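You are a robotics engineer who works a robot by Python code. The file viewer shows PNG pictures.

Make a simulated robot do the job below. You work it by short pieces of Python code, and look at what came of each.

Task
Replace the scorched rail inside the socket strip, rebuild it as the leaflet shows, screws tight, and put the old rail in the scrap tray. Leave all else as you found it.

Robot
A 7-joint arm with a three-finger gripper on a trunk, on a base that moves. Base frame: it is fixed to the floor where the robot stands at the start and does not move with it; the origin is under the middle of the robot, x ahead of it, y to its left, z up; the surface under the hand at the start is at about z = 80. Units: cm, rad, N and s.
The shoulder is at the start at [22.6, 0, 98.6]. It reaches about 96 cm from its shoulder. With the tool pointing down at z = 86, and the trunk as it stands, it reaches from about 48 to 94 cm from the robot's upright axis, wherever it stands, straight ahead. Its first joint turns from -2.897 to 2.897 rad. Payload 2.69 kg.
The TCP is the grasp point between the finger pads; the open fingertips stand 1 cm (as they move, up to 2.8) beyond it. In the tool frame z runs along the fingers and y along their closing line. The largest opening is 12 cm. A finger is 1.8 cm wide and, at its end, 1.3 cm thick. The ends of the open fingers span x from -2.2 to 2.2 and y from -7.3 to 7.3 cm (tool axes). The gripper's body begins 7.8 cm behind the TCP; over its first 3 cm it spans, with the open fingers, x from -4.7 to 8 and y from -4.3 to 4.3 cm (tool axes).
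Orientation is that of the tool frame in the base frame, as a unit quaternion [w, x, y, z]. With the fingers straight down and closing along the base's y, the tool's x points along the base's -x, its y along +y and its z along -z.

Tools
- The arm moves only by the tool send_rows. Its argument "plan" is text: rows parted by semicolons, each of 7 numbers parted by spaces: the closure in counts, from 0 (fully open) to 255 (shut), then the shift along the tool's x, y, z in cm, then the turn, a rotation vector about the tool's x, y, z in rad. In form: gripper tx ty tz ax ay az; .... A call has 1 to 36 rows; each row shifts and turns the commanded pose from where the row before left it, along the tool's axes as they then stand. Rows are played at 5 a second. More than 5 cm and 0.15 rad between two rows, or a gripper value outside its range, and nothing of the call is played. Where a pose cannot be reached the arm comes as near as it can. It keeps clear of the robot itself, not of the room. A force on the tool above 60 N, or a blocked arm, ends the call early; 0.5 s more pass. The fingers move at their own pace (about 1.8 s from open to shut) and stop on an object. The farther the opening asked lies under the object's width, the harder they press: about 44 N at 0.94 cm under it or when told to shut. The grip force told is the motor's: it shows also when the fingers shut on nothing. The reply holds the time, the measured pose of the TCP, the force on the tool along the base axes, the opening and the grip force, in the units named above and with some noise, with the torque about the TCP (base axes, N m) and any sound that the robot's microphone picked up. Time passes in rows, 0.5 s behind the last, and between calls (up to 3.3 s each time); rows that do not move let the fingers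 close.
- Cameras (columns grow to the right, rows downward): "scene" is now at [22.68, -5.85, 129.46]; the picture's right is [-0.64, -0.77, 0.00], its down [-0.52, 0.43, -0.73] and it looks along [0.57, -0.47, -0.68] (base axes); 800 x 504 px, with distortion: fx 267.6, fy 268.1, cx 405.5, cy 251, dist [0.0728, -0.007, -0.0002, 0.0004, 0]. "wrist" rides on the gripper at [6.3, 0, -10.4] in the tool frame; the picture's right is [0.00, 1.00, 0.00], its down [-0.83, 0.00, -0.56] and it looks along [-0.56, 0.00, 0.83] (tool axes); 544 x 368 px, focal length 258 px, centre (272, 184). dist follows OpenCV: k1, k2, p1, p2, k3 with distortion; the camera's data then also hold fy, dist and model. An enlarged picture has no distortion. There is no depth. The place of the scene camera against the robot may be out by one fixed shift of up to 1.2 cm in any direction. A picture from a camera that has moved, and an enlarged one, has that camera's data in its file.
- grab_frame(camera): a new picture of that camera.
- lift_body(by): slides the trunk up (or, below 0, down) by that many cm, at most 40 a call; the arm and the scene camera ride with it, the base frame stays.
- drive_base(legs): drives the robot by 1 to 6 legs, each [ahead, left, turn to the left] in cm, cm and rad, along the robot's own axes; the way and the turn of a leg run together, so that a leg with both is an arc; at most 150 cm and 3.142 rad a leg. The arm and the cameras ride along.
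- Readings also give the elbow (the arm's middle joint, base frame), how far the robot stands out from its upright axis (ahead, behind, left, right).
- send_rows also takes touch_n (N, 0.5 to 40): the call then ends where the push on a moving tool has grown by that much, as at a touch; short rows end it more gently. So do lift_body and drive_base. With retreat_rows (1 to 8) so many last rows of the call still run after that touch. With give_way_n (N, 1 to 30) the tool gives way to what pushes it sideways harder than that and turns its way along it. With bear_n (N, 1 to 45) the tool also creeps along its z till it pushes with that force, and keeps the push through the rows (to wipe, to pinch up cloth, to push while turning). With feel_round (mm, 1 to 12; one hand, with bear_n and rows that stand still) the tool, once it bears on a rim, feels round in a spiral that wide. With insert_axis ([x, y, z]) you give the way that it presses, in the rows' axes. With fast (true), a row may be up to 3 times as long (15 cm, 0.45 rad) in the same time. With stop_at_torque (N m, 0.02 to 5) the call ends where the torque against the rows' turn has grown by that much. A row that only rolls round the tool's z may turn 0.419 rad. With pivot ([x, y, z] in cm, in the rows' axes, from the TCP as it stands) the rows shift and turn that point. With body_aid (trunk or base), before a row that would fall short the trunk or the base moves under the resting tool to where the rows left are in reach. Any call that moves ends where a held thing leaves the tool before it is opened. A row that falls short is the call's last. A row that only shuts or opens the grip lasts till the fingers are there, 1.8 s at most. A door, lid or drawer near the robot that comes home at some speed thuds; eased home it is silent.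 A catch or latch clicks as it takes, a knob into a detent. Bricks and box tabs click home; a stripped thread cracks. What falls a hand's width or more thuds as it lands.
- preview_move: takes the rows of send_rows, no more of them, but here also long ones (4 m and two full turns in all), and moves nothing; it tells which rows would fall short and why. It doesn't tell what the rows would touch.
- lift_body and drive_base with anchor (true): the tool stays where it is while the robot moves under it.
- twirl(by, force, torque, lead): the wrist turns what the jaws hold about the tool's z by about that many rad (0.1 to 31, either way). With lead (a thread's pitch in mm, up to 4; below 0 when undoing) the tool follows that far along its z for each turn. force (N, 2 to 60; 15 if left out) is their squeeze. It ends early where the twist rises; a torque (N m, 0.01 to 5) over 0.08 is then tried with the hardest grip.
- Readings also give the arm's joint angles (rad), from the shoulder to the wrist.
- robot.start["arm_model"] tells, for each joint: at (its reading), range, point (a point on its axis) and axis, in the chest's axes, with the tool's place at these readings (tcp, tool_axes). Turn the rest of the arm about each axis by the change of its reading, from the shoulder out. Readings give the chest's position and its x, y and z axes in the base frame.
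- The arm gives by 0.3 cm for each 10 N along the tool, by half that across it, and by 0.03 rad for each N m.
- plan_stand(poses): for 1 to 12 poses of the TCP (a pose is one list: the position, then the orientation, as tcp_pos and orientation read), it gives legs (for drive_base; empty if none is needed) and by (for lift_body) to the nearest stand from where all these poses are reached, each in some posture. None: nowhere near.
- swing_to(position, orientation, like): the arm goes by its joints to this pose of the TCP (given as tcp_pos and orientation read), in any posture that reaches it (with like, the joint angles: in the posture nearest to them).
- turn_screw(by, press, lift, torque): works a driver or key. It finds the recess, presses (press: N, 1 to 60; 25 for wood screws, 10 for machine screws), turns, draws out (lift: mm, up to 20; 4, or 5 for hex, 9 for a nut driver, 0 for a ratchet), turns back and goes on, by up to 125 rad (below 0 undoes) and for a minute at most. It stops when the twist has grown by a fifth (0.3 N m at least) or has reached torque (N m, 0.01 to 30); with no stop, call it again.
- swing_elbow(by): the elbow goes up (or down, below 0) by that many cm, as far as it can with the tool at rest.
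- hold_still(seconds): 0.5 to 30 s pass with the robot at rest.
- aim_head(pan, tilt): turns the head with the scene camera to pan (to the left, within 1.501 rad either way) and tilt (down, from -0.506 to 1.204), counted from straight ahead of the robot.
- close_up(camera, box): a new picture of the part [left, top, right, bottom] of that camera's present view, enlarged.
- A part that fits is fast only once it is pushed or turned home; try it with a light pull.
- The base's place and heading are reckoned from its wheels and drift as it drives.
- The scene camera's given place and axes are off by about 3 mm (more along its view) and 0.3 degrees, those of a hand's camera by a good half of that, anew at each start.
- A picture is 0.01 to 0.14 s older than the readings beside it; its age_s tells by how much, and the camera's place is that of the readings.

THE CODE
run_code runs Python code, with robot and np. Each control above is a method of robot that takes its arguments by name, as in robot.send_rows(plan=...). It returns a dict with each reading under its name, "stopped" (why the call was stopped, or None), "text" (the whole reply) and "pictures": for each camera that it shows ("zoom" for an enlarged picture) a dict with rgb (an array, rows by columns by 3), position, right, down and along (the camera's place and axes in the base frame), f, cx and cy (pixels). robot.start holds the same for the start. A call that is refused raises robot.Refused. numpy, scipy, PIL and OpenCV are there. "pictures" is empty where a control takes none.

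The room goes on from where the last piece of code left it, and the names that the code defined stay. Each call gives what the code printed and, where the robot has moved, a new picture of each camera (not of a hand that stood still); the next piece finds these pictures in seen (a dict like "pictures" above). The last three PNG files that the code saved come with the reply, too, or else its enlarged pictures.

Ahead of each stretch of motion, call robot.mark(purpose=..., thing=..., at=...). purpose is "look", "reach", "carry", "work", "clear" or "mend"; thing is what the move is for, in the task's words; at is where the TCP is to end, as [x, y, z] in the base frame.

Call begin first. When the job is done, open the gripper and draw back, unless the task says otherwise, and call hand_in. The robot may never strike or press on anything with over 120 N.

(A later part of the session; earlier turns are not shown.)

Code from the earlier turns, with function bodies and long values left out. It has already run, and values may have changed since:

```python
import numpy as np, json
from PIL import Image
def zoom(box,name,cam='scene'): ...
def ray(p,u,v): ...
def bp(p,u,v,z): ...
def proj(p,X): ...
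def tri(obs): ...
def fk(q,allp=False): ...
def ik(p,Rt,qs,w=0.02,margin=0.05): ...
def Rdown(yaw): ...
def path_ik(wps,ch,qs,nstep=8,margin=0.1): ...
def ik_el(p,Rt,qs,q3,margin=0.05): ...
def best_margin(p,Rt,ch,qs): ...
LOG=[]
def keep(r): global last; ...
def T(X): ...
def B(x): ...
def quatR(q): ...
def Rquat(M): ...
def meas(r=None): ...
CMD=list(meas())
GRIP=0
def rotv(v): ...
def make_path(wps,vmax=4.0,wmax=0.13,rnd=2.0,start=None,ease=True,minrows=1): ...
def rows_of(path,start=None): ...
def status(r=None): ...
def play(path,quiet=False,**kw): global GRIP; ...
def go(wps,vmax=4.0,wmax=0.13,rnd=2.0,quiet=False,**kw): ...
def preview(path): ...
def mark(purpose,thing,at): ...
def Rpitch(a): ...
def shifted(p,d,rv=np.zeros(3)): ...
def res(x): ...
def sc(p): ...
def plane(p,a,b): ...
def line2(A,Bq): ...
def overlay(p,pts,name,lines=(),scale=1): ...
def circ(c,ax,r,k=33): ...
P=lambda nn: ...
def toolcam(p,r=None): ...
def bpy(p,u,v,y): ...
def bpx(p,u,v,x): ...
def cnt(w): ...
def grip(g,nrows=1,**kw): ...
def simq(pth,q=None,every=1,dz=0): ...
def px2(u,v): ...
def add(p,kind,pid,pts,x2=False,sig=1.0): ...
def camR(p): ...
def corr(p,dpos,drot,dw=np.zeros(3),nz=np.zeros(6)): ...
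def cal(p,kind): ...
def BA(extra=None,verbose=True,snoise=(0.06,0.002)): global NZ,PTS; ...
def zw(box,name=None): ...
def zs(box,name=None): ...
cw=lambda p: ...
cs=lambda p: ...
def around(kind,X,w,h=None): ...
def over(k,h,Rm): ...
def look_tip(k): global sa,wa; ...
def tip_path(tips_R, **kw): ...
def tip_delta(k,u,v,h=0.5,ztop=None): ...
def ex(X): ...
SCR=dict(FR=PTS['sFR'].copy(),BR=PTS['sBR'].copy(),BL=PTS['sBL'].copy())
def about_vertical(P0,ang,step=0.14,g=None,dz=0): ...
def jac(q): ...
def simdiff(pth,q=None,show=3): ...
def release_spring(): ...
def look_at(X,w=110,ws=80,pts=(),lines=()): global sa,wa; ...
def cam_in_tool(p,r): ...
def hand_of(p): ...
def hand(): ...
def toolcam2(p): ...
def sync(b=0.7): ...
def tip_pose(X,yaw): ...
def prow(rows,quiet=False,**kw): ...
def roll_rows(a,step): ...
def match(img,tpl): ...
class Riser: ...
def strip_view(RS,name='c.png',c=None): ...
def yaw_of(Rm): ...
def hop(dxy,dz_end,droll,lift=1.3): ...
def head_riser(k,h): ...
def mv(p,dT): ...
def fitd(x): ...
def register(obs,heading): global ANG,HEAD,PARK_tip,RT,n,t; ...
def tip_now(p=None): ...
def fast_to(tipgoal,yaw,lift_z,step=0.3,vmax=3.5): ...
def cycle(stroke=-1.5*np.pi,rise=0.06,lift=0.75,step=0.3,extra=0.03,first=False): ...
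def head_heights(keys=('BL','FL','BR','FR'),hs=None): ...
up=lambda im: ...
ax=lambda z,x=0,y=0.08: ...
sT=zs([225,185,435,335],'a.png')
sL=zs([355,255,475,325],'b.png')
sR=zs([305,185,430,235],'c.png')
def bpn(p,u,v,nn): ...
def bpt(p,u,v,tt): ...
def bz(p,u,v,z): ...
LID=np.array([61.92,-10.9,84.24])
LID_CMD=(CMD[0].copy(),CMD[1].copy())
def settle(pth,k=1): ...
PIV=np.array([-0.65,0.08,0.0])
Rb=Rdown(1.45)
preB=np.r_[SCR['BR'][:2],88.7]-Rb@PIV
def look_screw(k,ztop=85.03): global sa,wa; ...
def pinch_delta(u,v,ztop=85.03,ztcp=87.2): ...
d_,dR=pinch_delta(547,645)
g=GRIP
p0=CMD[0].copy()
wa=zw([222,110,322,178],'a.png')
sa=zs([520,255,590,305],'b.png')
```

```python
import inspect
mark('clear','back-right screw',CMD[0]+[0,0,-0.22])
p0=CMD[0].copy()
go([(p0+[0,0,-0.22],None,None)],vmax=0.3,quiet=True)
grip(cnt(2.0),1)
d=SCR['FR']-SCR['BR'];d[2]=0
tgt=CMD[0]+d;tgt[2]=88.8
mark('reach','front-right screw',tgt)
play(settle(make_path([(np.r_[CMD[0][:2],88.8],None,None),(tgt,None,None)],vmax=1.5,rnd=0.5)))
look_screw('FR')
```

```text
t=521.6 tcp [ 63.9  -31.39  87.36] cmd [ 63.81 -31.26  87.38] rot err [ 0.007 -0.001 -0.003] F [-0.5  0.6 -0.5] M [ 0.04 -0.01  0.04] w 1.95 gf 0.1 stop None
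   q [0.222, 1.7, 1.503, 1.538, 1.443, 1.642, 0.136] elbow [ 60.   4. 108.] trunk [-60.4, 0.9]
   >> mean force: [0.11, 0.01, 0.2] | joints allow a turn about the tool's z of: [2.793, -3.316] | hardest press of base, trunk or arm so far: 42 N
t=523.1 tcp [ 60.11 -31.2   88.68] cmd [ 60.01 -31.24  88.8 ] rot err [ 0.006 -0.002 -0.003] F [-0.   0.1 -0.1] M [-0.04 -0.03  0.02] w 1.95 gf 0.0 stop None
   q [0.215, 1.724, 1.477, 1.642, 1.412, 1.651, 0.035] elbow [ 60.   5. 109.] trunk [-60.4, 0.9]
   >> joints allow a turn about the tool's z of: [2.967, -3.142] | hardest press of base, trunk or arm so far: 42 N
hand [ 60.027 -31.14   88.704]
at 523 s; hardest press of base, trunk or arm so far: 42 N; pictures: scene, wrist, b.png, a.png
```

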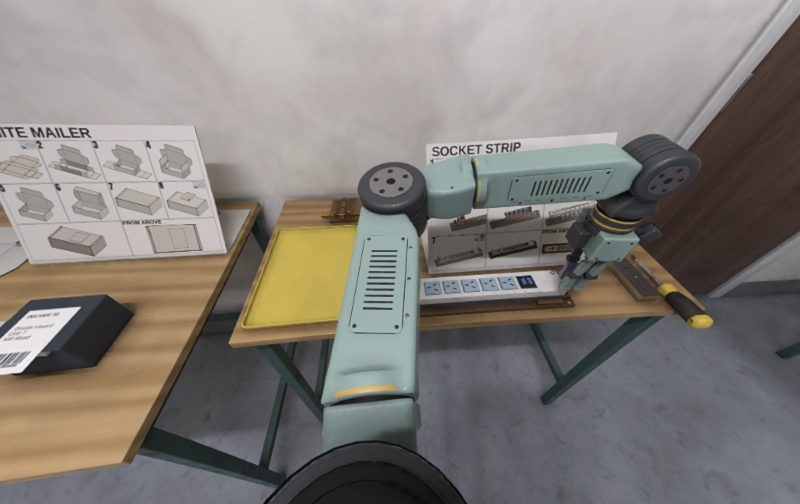

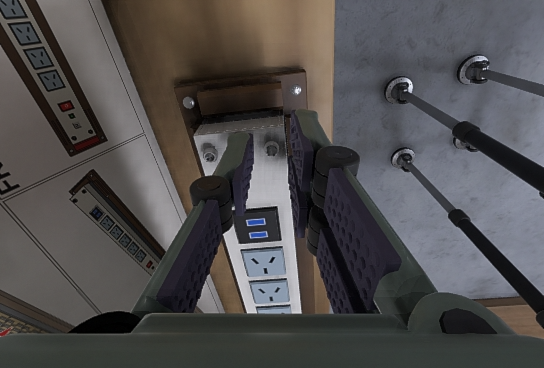

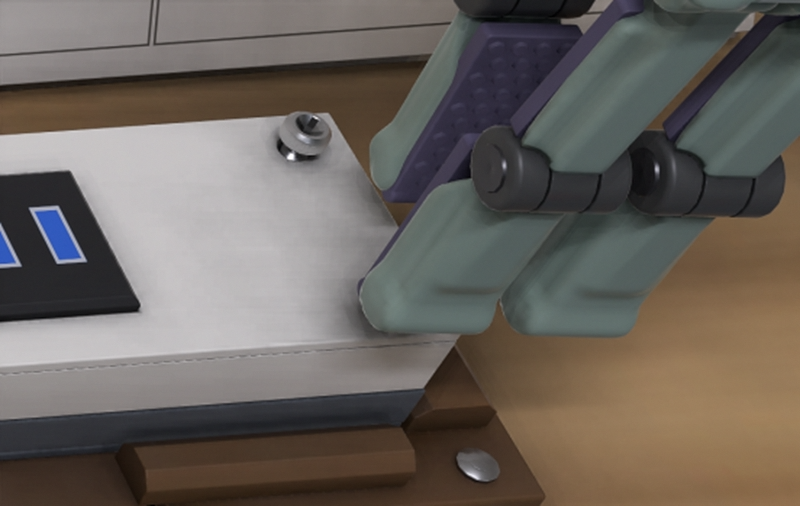

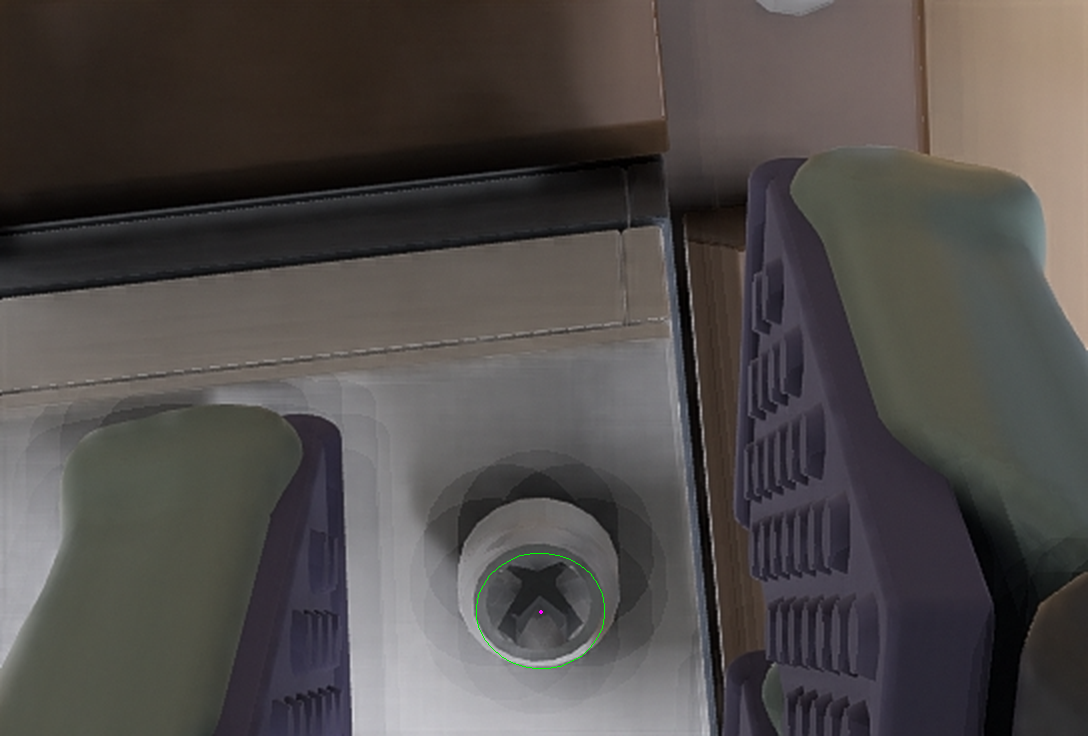

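```python
d,dR=pinch_delta(541,605);print(d)
tgt=CMD[0]+d
mark('reach','front-right screw',tgt)
play(settle(make_path([(tgt,dR@CMD[1],None)],vmax=0.7),1),touch_n=5)
wa=zw([222,95,322,163],'a.png')
```

```text
in tool [-0.612  0.09   3.673]
[-0.006 -0.041 -1.492]
t=524.4 tcp [ 60.23 -31.25  87.2 ] cmd [ 60.01 -31.28  87.31] rot err [ 0.006 -0.003 -0.003] F [ 0.3 -0.3  0.8] M [0.03 0.   0.  ] w 1.95 gf 0.1 stop None
   q [0.213, 1.707, 1.497, 1.653, 1.431, 1.63, 0.031] elbow [ 60.   5. 108.] trunk [-60.4, 0.9]
   >> joints allow a turn about the tool's z of: [2.967, -3.142] | hardest press of base, trunk or arm so far: 42 N
at 524 s; hardest press of base, trunk or arm so far: 42 N; pictures: scene, wrist, a.png
```

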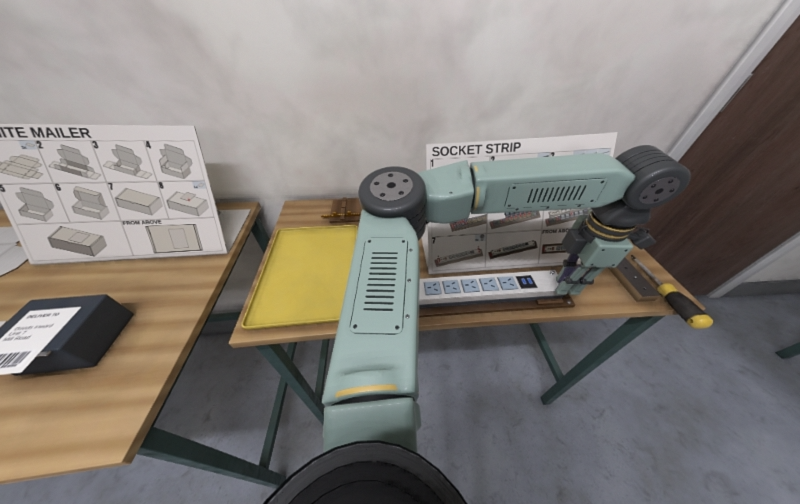

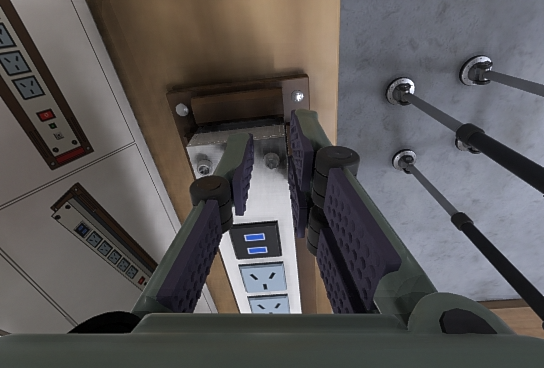

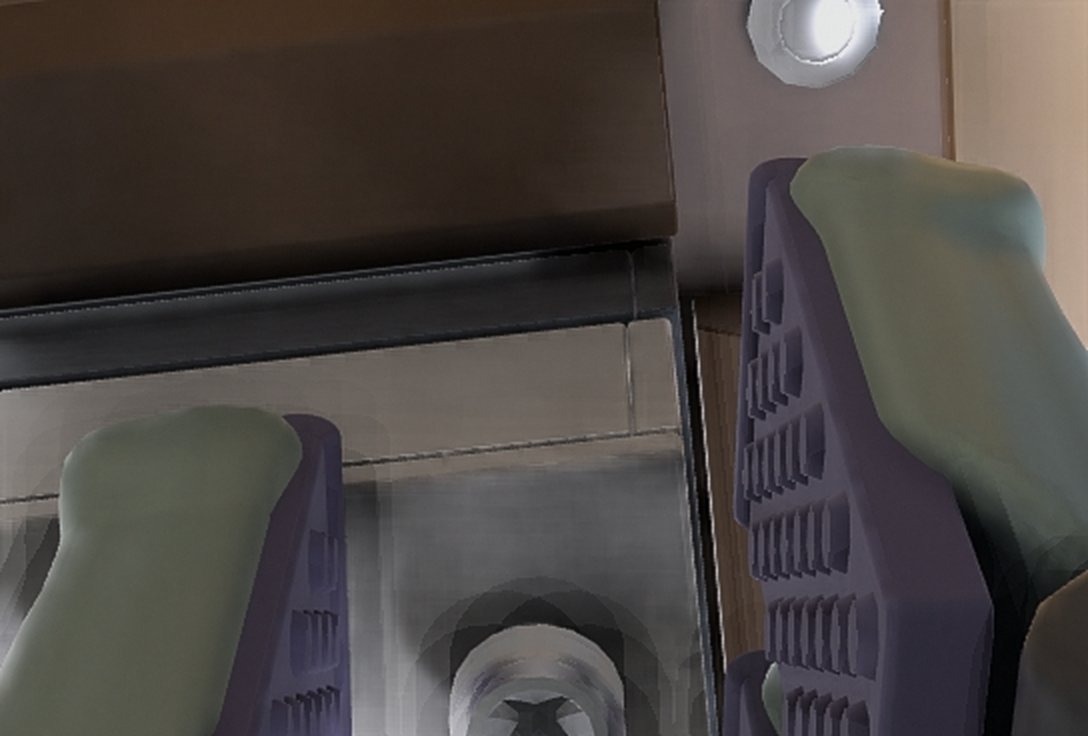

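```python
grip(cnt(0.63),2)
print(hand()[0])
mark('work','front-right screw',CMD[0]+[0,0,0.22])
zFR0=CMD[0][2]
play(settle(make_path([(CMD[0]+[0,0,0.22],None,None)],vmax=0.15),2))
print(hand()[0])
wa=zw([222,115,322,183],'a.png');sa=zs(around('s',SCR['FR']+[0,0,1],70),'b.png')
```

```text
t=525.2 tcp [ 60.21 -31.25  87.19] cmd [ 60.01 -31.28  87.31] rot err [ 0.006 -0.003 -0.003] F [-1.1 -0.   0.2] M [-0.01  0.02  0.  ] w 0.92 gf 13.6 stop None
   q [0.213, 1.705, 1.497, 1.653, 1.431, 1.63, 0.031] elbow [ 60.   5. 108.] trunk [-60.4, 0.9]
   >> mean force: [-0.45, 0.31, 0.33] | joints allow a turn about the tool's z of: [2.967, -3.142] | hardest press of base, trunk or arm so far: 42 N
[ 60.054 -31.238  87.129]
t=526.3 tcp [ 60.17 -31.11  87.59] cmd [ 60.01 -31.28  87.53] rot err [ 0.005 -0.005 -0.003] F [-0.4  0.6 -0.1] M [ 0.01 -0.01 -0.02] w 0.92 gf 14.3 stop None
   q [0.211, 1.71, 1.494, 1.651, 1.428, 1.634, 0.031] elbow [ 60.   5. 108.] trunk [-60.4, 0.9]
   >> mean force: [-0.01, 0.21, 0.36] | joints allow a turn about the tool's z of: [2.967, -3.142] | hardest press of base, trunk or arm so far: 42 N
[ 59.927 -31.27   87.397]
at 526 s; hardest press of base, trunk or arm so far: 42 N; pictures: scene, wrist, a.png, b.png
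```

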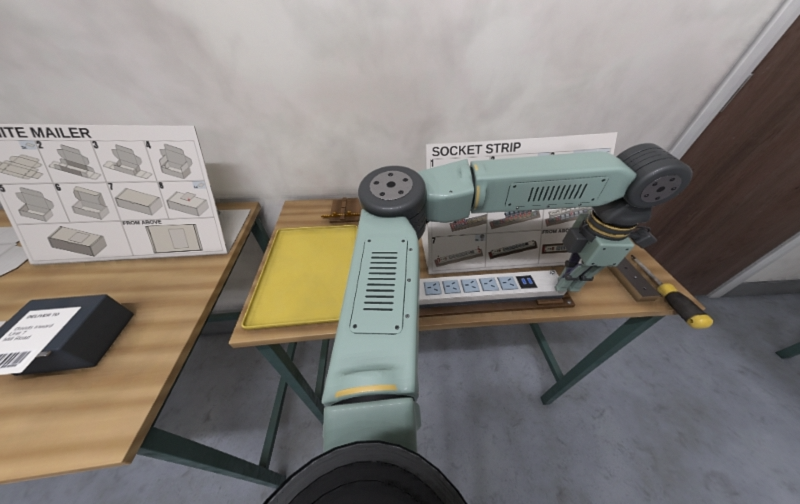

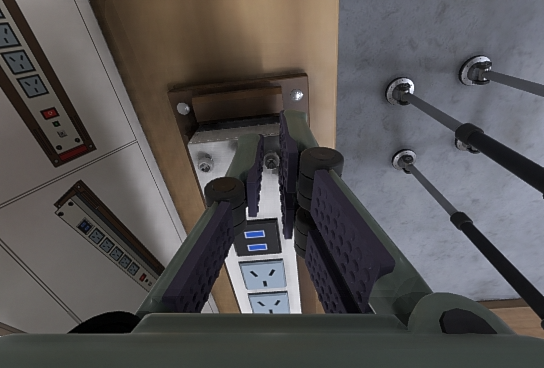

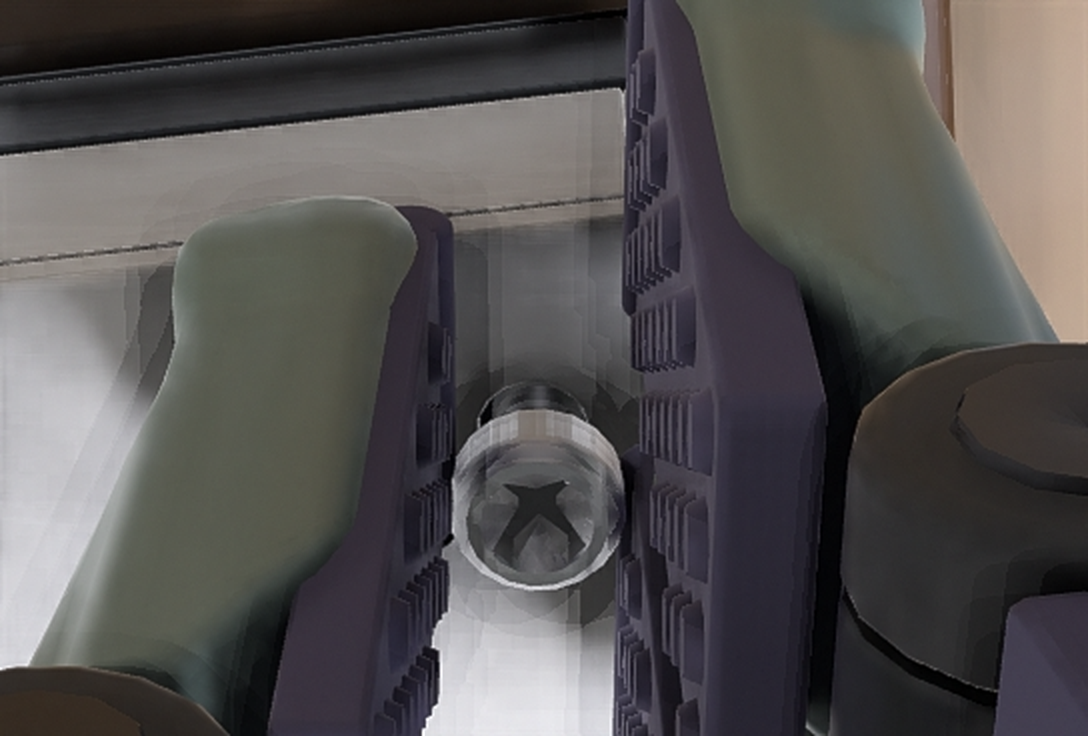

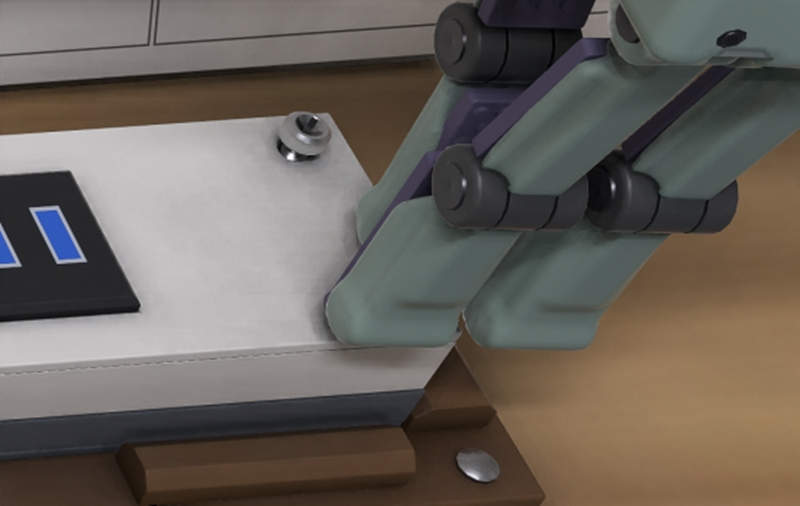

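```python
for r in LOG[-26:]:
    try:
        p,Rm=meas(r)
        print('t=%.1f'%r['time_s'],p.round(2),'F',T(r['wrist_force']).round(1),'M',T(r['torque']).round(2),'w',r['gripper_width'],r['grip_force'],r['stopped'],[l for l in r['text'].split('\n') if 'mean' in l or 'sound' in l or 'heard' in l])
    except Exception as e: print(e)
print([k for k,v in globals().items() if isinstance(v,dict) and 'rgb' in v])
import os,glob,time
for f in sorted(glob.glob('*.png'),key=os.path.getmtime)[-20:]: print(f,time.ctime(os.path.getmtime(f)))
```

```text
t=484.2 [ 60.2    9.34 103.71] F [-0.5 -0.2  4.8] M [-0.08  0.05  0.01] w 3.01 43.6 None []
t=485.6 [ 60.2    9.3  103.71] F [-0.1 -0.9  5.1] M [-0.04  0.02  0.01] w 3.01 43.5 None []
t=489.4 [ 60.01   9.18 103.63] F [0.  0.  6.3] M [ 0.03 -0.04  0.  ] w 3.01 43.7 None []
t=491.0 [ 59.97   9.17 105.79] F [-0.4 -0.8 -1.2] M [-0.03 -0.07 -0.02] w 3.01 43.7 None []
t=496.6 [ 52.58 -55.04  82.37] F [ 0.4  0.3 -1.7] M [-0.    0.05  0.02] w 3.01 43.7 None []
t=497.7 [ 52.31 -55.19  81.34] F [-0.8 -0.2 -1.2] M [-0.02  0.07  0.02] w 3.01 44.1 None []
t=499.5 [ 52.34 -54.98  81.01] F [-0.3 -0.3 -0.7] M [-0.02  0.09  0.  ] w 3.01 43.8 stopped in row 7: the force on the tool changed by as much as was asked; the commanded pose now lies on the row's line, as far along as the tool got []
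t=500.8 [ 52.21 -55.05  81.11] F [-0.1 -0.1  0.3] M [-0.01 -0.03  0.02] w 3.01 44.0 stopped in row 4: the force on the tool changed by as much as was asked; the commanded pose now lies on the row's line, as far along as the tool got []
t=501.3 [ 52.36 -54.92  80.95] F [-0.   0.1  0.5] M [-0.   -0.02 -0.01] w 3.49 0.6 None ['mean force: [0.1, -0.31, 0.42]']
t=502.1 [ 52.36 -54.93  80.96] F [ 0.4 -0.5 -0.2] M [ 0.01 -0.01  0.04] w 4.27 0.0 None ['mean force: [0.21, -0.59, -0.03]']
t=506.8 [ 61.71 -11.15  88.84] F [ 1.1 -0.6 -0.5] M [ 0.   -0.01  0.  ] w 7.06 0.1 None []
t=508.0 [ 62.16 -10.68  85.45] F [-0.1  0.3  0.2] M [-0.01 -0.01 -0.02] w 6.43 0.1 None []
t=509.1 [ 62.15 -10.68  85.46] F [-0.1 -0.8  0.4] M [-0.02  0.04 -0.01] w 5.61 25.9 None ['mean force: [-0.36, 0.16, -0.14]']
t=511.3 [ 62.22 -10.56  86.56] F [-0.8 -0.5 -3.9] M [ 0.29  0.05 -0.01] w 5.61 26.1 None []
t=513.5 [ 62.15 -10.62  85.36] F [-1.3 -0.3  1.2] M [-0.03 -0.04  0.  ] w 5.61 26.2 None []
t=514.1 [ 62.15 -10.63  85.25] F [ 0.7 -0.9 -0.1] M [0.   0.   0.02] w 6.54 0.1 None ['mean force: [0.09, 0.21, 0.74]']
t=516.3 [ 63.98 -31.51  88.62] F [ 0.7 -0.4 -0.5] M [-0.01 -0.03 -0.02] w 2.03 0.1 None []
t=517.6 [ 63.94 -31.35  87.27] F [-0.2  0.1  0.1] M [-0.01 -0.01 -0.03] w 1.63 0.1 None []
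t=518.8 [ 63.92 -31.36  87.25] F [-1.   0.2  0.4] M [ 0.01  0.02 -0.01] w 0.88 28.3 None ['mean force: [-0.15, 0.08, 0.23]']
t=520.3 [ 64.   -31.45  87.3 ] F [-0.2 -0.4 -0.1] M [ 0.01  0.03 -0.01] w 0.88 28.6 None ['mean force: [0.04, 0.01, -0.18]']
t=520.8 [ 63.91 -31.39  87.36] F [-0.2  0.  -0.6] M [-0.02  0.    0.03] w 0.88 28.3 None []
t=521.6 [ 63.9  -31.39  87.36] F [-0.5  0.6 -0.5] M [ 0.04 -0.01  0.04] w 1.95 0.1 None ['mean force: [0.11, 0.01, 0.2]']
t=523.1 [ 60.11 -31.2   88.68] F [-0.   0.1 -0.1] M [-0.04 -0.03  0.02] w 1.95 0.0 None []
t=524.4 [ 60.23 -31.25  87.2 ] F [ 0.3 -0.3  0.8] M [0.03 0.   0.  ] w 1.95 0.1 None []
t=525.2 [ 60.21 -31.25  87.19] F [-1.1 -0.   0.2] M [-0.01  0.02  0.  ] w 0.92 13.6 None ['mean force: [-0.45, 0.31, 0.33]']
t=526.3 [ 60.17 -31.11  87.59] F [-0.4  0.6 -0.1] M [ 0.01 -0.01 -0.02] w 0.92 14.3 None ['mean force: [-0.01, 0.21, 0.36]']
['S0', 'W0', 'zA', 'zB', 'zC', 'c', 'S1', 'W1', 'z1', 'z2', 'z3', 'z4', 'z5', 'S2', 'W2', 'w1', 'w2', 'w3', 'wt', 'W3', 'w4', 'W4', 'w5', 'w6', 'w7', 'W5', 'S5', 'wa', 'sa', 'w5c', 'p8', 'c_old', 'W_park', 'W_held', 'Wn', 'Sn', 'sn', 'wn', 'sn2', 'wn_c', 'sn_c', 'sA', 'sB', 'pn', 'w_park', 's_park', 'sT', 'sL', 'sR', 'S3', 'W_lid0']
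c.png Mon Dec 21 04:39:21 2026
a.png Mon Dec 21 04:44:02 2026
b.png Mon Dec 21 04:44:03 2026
at 526 s; hardest press of base, trunk or arm so far: 42 N; pictures: none, as the robot has not moved
```

```python
Image.fromarray(sL['rgb']).save('a.png');Image.fromarray(sR['rgb']).save('b.png');Image.fromarray(sT['rgb']).save('c.png')
for k in ['sL','sR','sT','S3','W_lid0']:
    p=globals()[k];print(k,{a:(b if a!='rgb' else b.shape) for a,b in p.items()})
```

```text
sL {'position': array([ 26.62,  -4.36, 133.1 ]), 'right': array([-0.462, -0.887,  0.   ]), 'down': array([-0.637,  0.331, -0.696]), 'along': array([ 0.618, -0.321, -0.718]), 'f': 1791.0, 'cx': 337.2, 'cy': -6.5, 'age_s': 0.032, 'rgb': (506, 800, 3)}
sR {'position': array([ 26.62,  -4.36, 133.1 ]), 'right': array([-0.462, -0.887,  0.   ]), 'down': array([-0.637,  0.331, -0.696]), 'along': array([ 0.618, -0.321, -0.718]), 'f': 1727.1, 'cx': 642.0, 'cy': 515.2, 'age_s': 0.032, 'rgb': (506, 800, 3)}
sT {'position': array([ 26.62,  -4.36, 133.1 ]), 'right': array([-0.462, -0.887,  0.   ]), 'down': array([-0.637,  0.331, -0.696]), 'along': array([ 0.618, -0.321, -0.718]), 'f': 910.2, 'cx': 647.9, 'cy': 222.6, 'age_s': 0.032, 'rgb': (506, 800, 3)}
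S3 {'position': array([ 26.62,  -4.36, 133.1 ]), 'right': array([-0.462, -0.887,  0.   ]), 'down': array([-0.637,  0.331, -0.696]), 'along': array([ 0.618, -0.321, -0.718]), 'f': 267.6, 'cx': 405.5, 'cy': 251.0, 'fy': 268.1, 'dist': array([ 0.073, -0.007, -0.   ,  0.   ,  0.   ]), 'model': 'radial', 'age_s': 0.032, 'rgb': (504, 800, 3)}
W_lid0 {'position': array([ 50.91, -39.25,  95.64]), 'right': array([-0.927,  0.376,  0.001]), 'down': array([0.312, 0.768, 0.559]), 'along': array([ 0.209,  0.518, -0.829]), 'f': 257.5, 'cx': 272.0, 'cy': 184.0, 'age_s': 0.045, 'rgb': (368, 544, 3)}
at 526 s; hardest press of base, trunk or arm so far: 42 N; pictures: a.png, b.png, c.png
```

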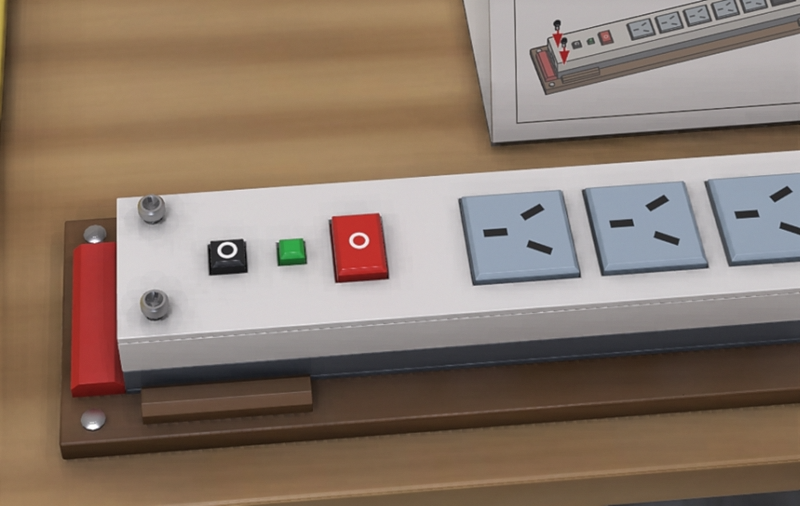

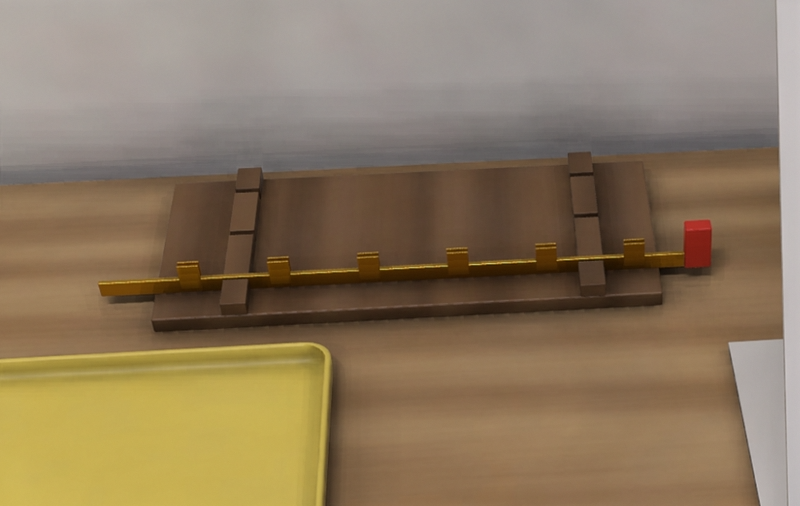

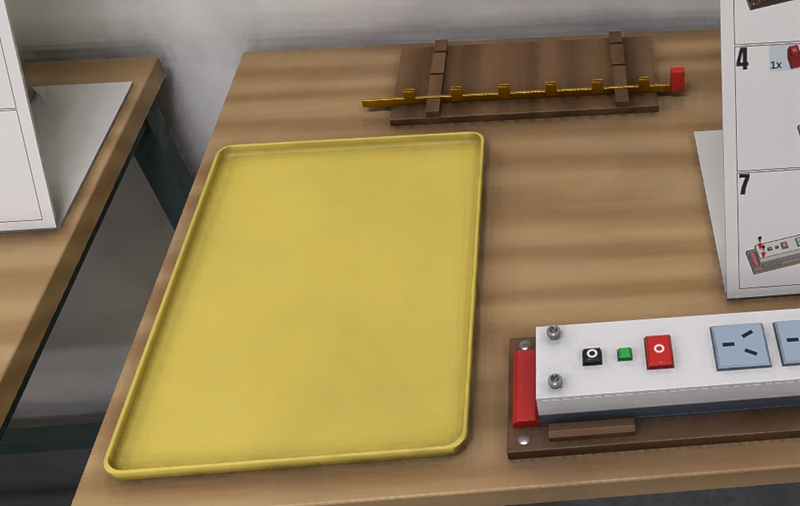

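```python
wa=zw([180,130,270,191]);sa=zs(around('s',SCR['BR']+[0,0,0.2],40))
ls=[circ(np.r_[SCR['BR'][:2],z],[0,0,1],r) for z,r in ((84.24,0.28),(85.03,0.36))]
overlay(cw(wa),[], 'a.png',ls,2);overlay(cs(sa),[],'b.png',ls,1)
```

```text
at 526 s; hardest press of base, trunk or arm so far: 42 N; pictures: a.png, b.png
```

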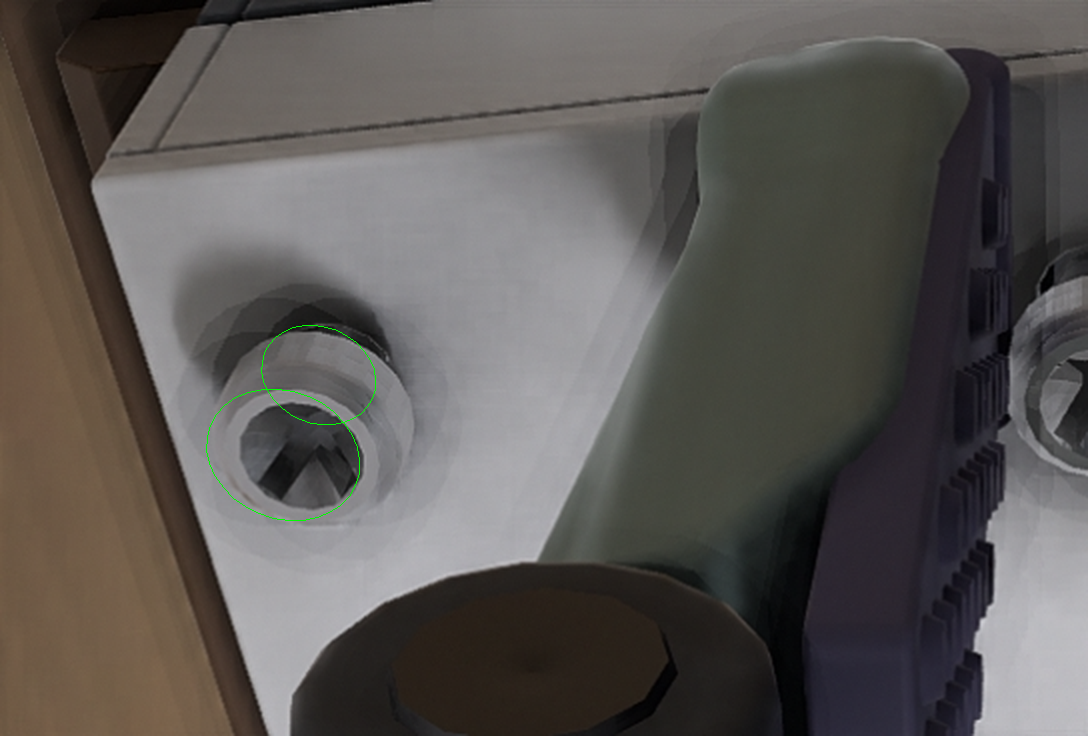

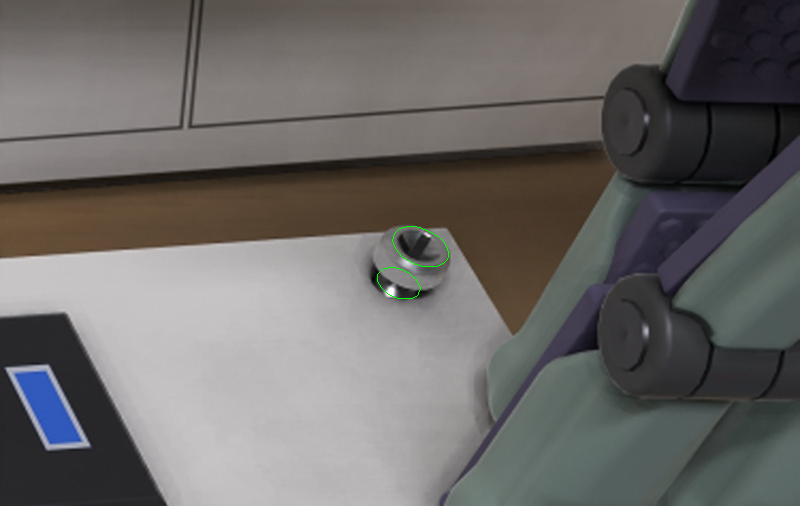

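```python
print(LID,LID_CMD)
mark('clear','front-right screw',CMD[0]+[0,0,-0.22])
go([(CMD[0]+[0,0,-0.22],None,None)],vmax=0.3,quiet=True)
grip(cnt(2.0),1,quiet=True)
LC=np.array([61.94,-10.9,85.28])
mark('reach','lid',LC)
pth=make_path([(np.r_[CMD[0][:2],89.2],None,cnt(2.6)),(np.r_[LC[0],-21,89.6],Rdown(1.52),cnt(6.0)),(np.r_[LC[:2],89.0],Rdown(np.pi/2),cnt(7.2)),(np.r_[LC[:2],88.2],None,cnt(7.2))],vmax=3.0,rnd=1.0)
play(settle(pth))
print(hand())
wa=zw([172,60,372,195],'a.png');sa=zs(around('s',SCR['FR']+[1.9,0,0],70),'b.png')
```

```text
[ 61.92 -10.9   84.24] (array([ 61.94, -10.9 ,  85.28]), array([[-0., -1.,  0.],
       [-1.,  0.,  0.],
       [-0., -0., -1.]]))
t=529.7 tcp [ 62.   -10.95  88.06] cmd [ 61.94 -10.9   88.2 ] rot err [ 0.     0.007 -0.003] F [ 0.3 -0.4 -0.3] M [0.01 0.03 0.01] w 7.17 gf 0.1 stop None
   q [-0.351, 1.703, 1.398, 2.044, 1.368, 1.662, 0.072] elbow [ 56.  24. 108.] trunk [-60.4, 0.9]
   >> joints allow a turn about the tool's z of: [2.967, -3.142] | hardest press of base, trunk or arm so far: 42 N
(array([ 61.997, -11.227,  87.959]), array([[-0.004, -1.   , -0.005],
       [-1.   ,  0.004, -0.002],
       [ 0.002,  0.004, -1.   ]]))
at 530 s; hardest press of base, trunk or arm so far: 42 N; pictures: scene, wrist, a.png, b.png
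```

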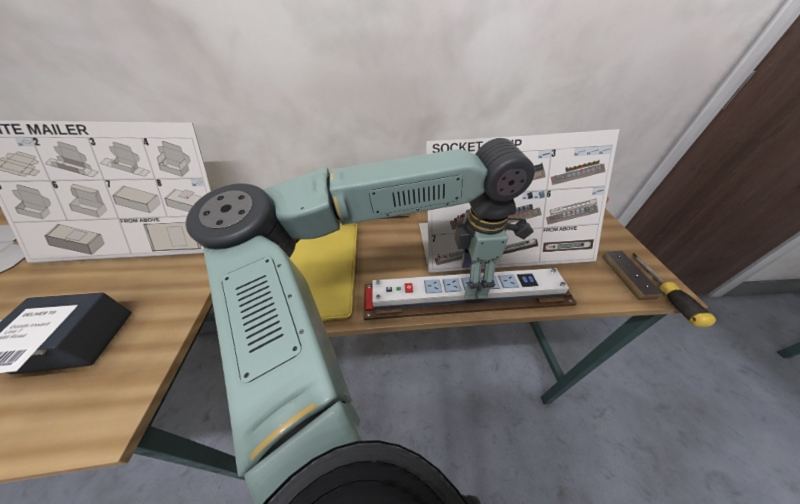

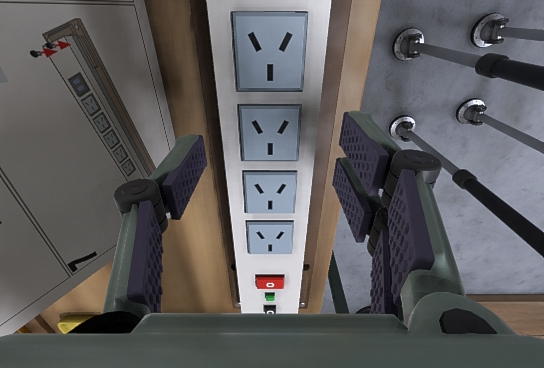

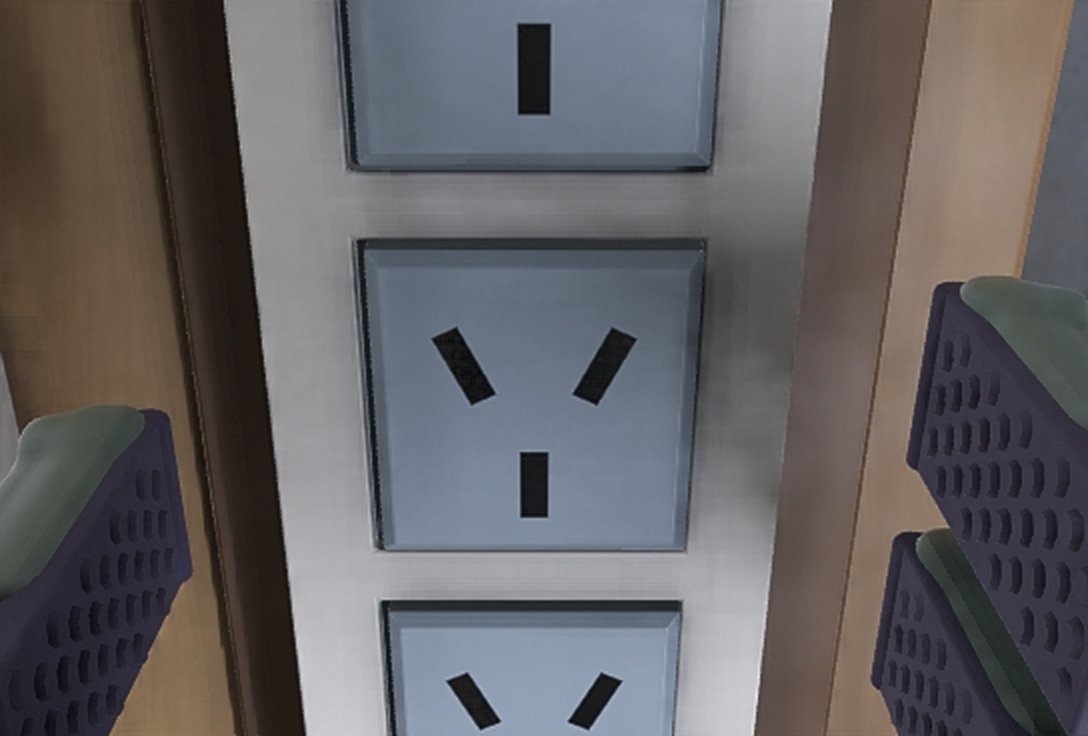

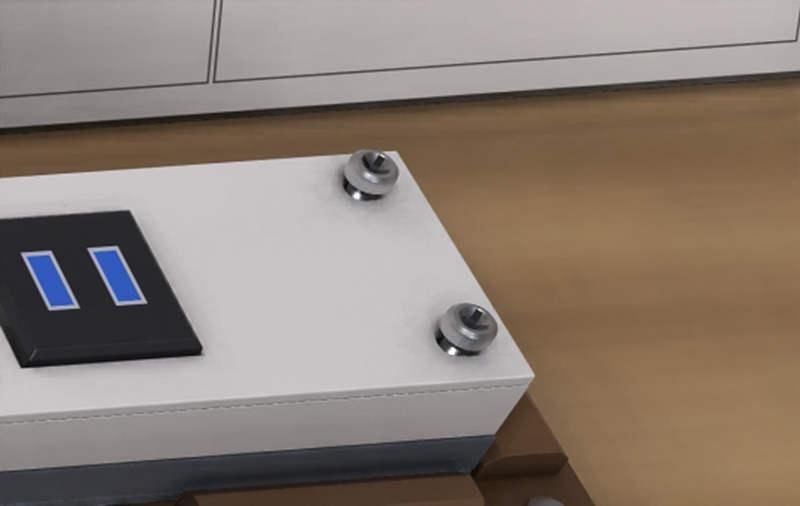

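```python
tp,Rm=hand_of(wa);c=cw(wa)
Ls=[bz(c,*px2(u,v),84.24) for u,v in ((232,100),(302,730))];Rs=[bz(c,*px2(u,v),84.24) for u,v in ((823,100),(757,730))]
print([Rm.T@(x-tp) for x in Ls+Rs])
yc=np.mean([(Rm.T@(x-tp))[1] for x in Ls+Rs]);print('yc',yc,'tp',tp)
dn=-(yc-0.08)
print(dn)
tgt=np.array([CMD[0][0]+dn,-10.9,85.28])
play(settle(make_path([(tgt,None,cnt(6.6))],vmax=1.2)),touch_n=6)
W_lid1=robot.grab_frame(camera='wrist')['pictures']['wrist']
grip(cnt(4.75),3)
LID_CMD=(CMD[0].copy(),CMD[1].copy())
mark('carry','lid',CMD[0]+[0,0,1.1])
play(settle(make_path([(CMD[0]+[0,0,1.1],None,None)],vmax=0.25),3),touch_n=8)
sa=zs(around('s',SCR['FR']+[1.9,1,0],90),'b.png');sb=zs(around('s',SCR['FL']+[1.9,-1,0],90),'a.png')
```

```text
[array([ 3.523, -2.873,  3.712]), array([-3.859, -2.891,  3.7  ]), array([3.536, 2.747, 3.738]), array([-3.862,  2.767,  3.725])]
yc -0.06243073046867331 tp [ 61.997 -11.227  87.959]
0.14243073046867333
t=531.4 tcp [ 62.25 -10.92  85.34] cmd [ 62.08 -10.9   85.28] rot err [ 0.002  0.006 -0.003] F [0.5 0.2 0.7] M [-0.01 -0.04  0.  ] w 6.55 gf 0.0 stop None
   q [-0.353, 1.674, 1.454, 2.054, 1.421, 1.628, 0.073] elbow [ 57.  25. 106.] trunk [-60.4, 0.9]
   >> joints allow a turn about the tool's z of: [2.793, -3.142] | hardest press of base, trunk or arm so far: 42 N
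t=532.8 tcp [ 62.22 -10.93  85.33] cmd [ 62.08 -10.9   85.28] rot err [ 0.001  0.009 -0.005] F [-2.5  0.5 -0.3] M [-0.02  0.04  0.01] w 5.63 gf 33.2 stop None
   q [-0.351, 1.672, 1.454, 2.053, 1.417, 1.628, 0.075] elbow [ 57.  25. 106.] trunk [-60.4, 0.9]
   >> mean force: [-1.38, 0.8, 0.09] | joints allow a turn about the tool's z of: [2.793, -3.142] | hardest press of base, trunk or arm so far: 42 N
t=534.8 tcp [ 62.17 -11.    86.4 ] cmd [ 62.08 -10.9   86.38] rot err [-0.01   0.007 -0.   ] F [-1.4 -1.3 -2.8] M [-0.4   0.02  0.03] w 5.63 gf 34.0 stop None
   q [-0.36, 1.681, 1.431, 2.053, 1.4, 1.634, 0.077] elbow [ 56.  25. 107.] trunk [-60.4, 0.9]
   >> mean force: [-0.74, -0.38, -3.36] | joints allow a turn about the tool's z of: [2.967, -3.142] | hardest press of base, trunk or arm so far: 42 N
at 535 s; hardest press of base, trunk or arm so far: 42 N; pictures: scene, wrist, b.png, a.png
```

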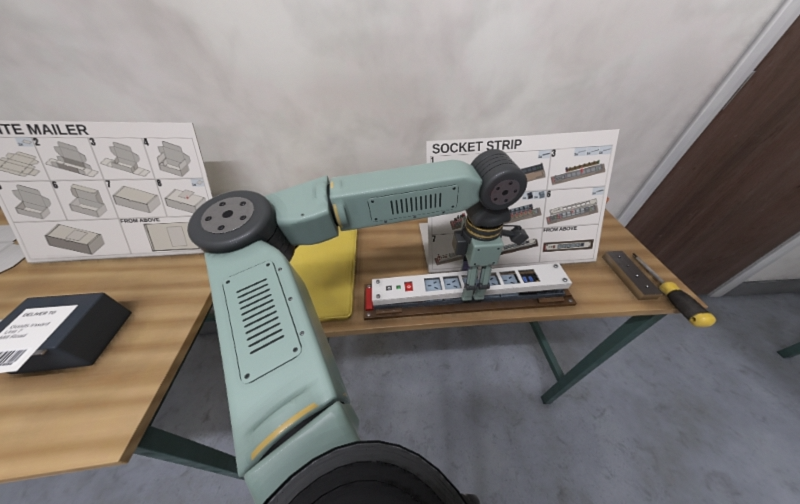

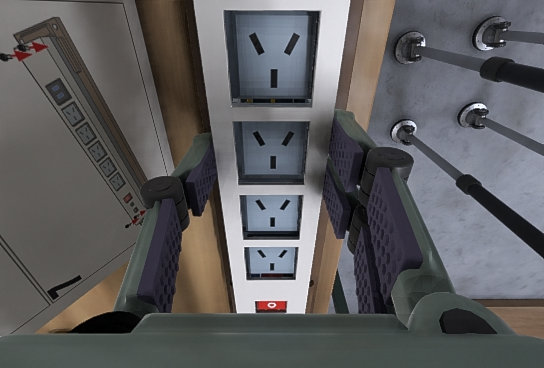

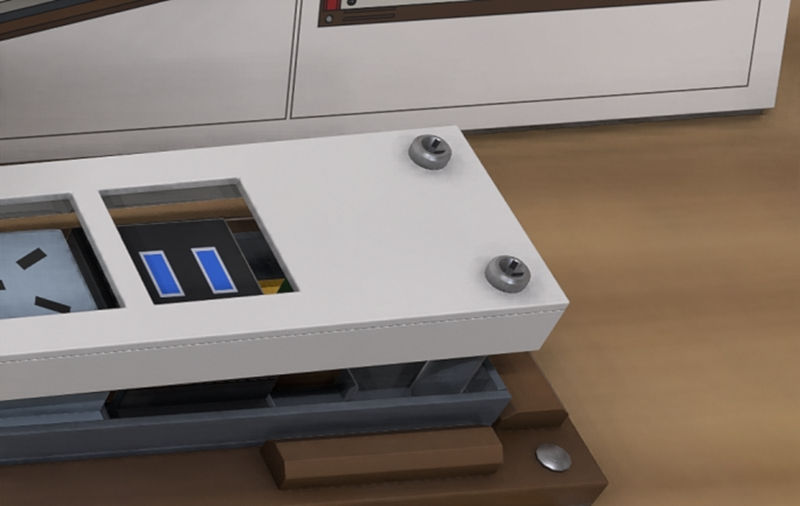

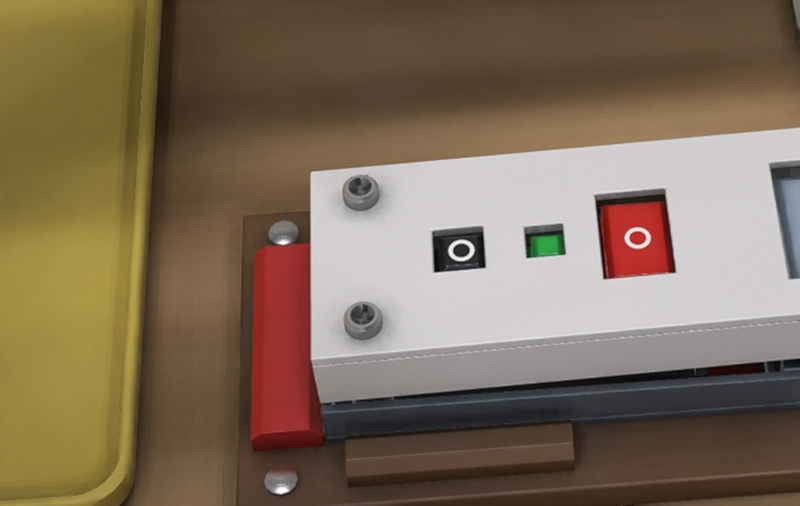

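```python
mark('work','lid',CMD[0]+[0,0,-0.3])
grip(255,2)
def tilt_about(P0,ang,dz=0,N=6,axis=(1,0,0)):
    out=[]
    for f in np.linspace(0,1,N+1)[1:]:
        M=rotv(np.array(axis)*ang*f);out.append((P0+M@(CMD[0]-P0)+[0,0,dz*f],M@CMD[1],GRIP))
    return out
Pg=CMD[0]+[0,0,-1.8]
play(settle(tilt_about(Pg,0.055,-0.3,6),3))
sa=zs(around('s',SCR['FR']+[1.9,1,0],90),'b.png');sb=zs(around('s',SCR['FL']+[1.9,-1,0],90),'a.png')
```

```text
t=535.4 tcp [ 62.16 -11.01  86.39] cmd [ 62.08 -10.9   86.38] rot err [-0.008 -0.002 -0.003] F [-0.6 -0.  -2.6] M [-0.47  0.04  0.04] w 5.63 gf 43.4 stop None
   q [-0.358, 1.684, 1.433, 2.058, 1.407, 1.632, 0.072] elbow [ 56.  25. 107.] trunk [-60.4, 0.9]
   >> mean force: [-0.54, 0.23, -3.05] | joints allow a turn about the tool's z of: [2.967, -3.142] | hardest press of base, trunk or arm so far: 42 N
t=537.2 tcp [ 62.18 -11.15  86.08] cmd [ 62.08 -11.    86.08] rot err [ 0.007  0.002 -0.002] F [-0.8 -1.  -0.7] M [-0.01  0.03 -0.08] w 5.63 gf 43.8 stop None
   q [-0.312, 1.71, 1.459, 2.03, 1.398, 1.67, 0.058] elbow [ 57.  23. 108.] trunk [-60.4, 0.9]
   >> mean force: [-0.26, 0.01, -1.55] | joints allow a turn about the tool's z of: [2.967, -3.142] | hardest press of base, trunk or arm so far: 42 N
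at 537 s; hardest press of base, trunk or arm so far: 42 N; pictures: scene, wrist, b.png, a.png
```

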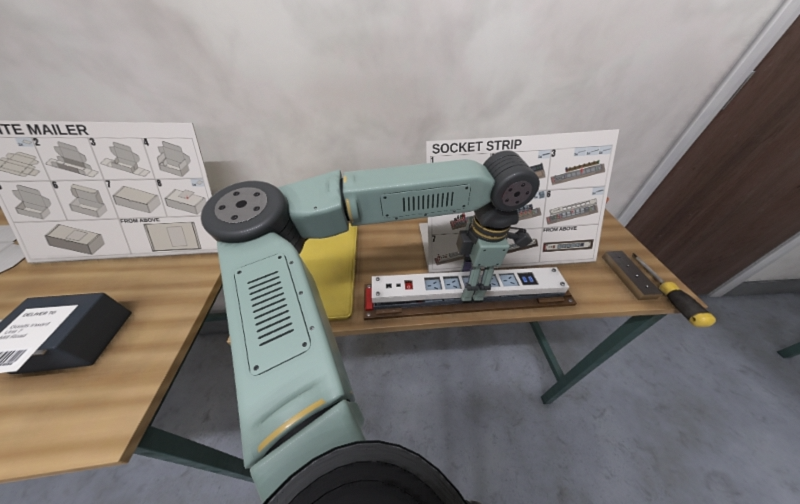

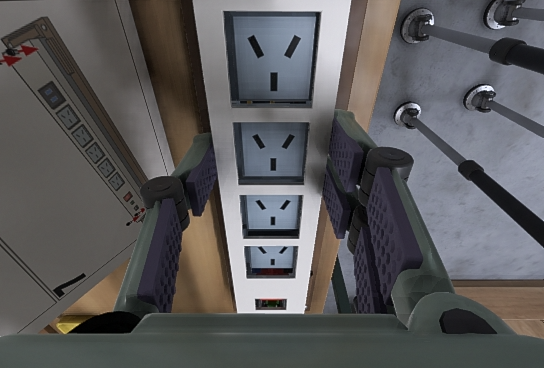

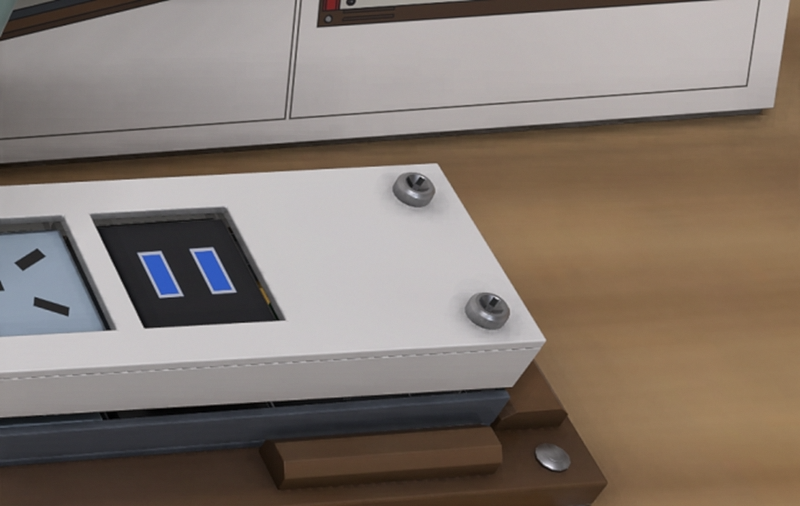

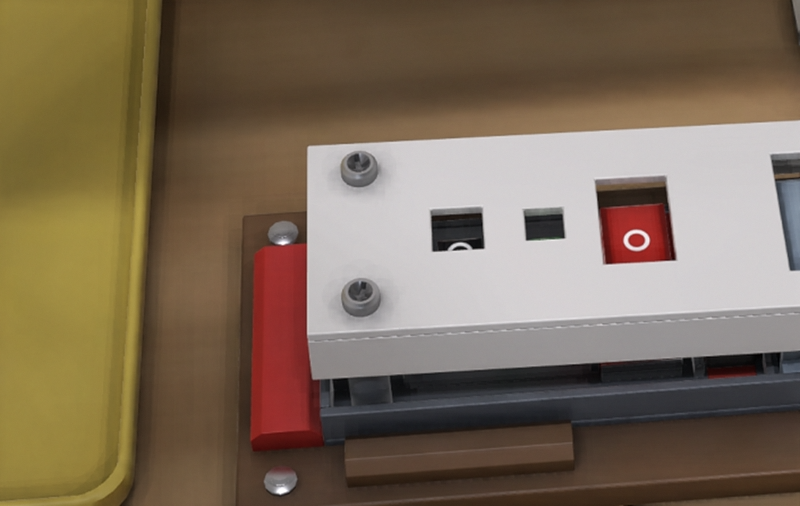

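```python
mark('carry','lid',[81,22.5,84])
Pg=CMD[0]+[0,0,-1.8]
pth=tilt_about(Pg,-0.022,1.2,4)
pth+=make_path([(pth[-1][0]+[0,0,3.3],None,None)],vmax=1.0,start=(pth[-1][0],pth[-1][1]))
play(settle(pth,2),touch_n=5)
sa=zs(around('s',SCR['FR']+[1.9,4,1],120),'b.png');sb=zs(around('s',SCR['FL']+[1.9,-4,1],120),'a.png')
```

```text
t=540.0 tcp [ 62.08 -10.96  90.53] cmd [ 62.08 -10.96  90.58] rot err [ 0.008 -0.001 -0.005] F [-0.5  0.9 -3.9] M [ 0.49 -0.   -0.02] w 5.63 gf 43.0 stop None
   q [-0.326, 1.758, 1.37, 2.009, 1.318, 1.709, 0.075] elbow [ 56.  23. 110.] trunk [-60.4, 0.9]
   >> mean force: [0.46, 1.24, -3.48] | joints allow a turn about the tool's z of: [2.967, -3.142] | hardest press of base, trunk or arm so far: 42 N
at 540 s; hardest press of base, trunk or arm so far: 42 N; pictures: scene, wrist, b.png, a.png
```

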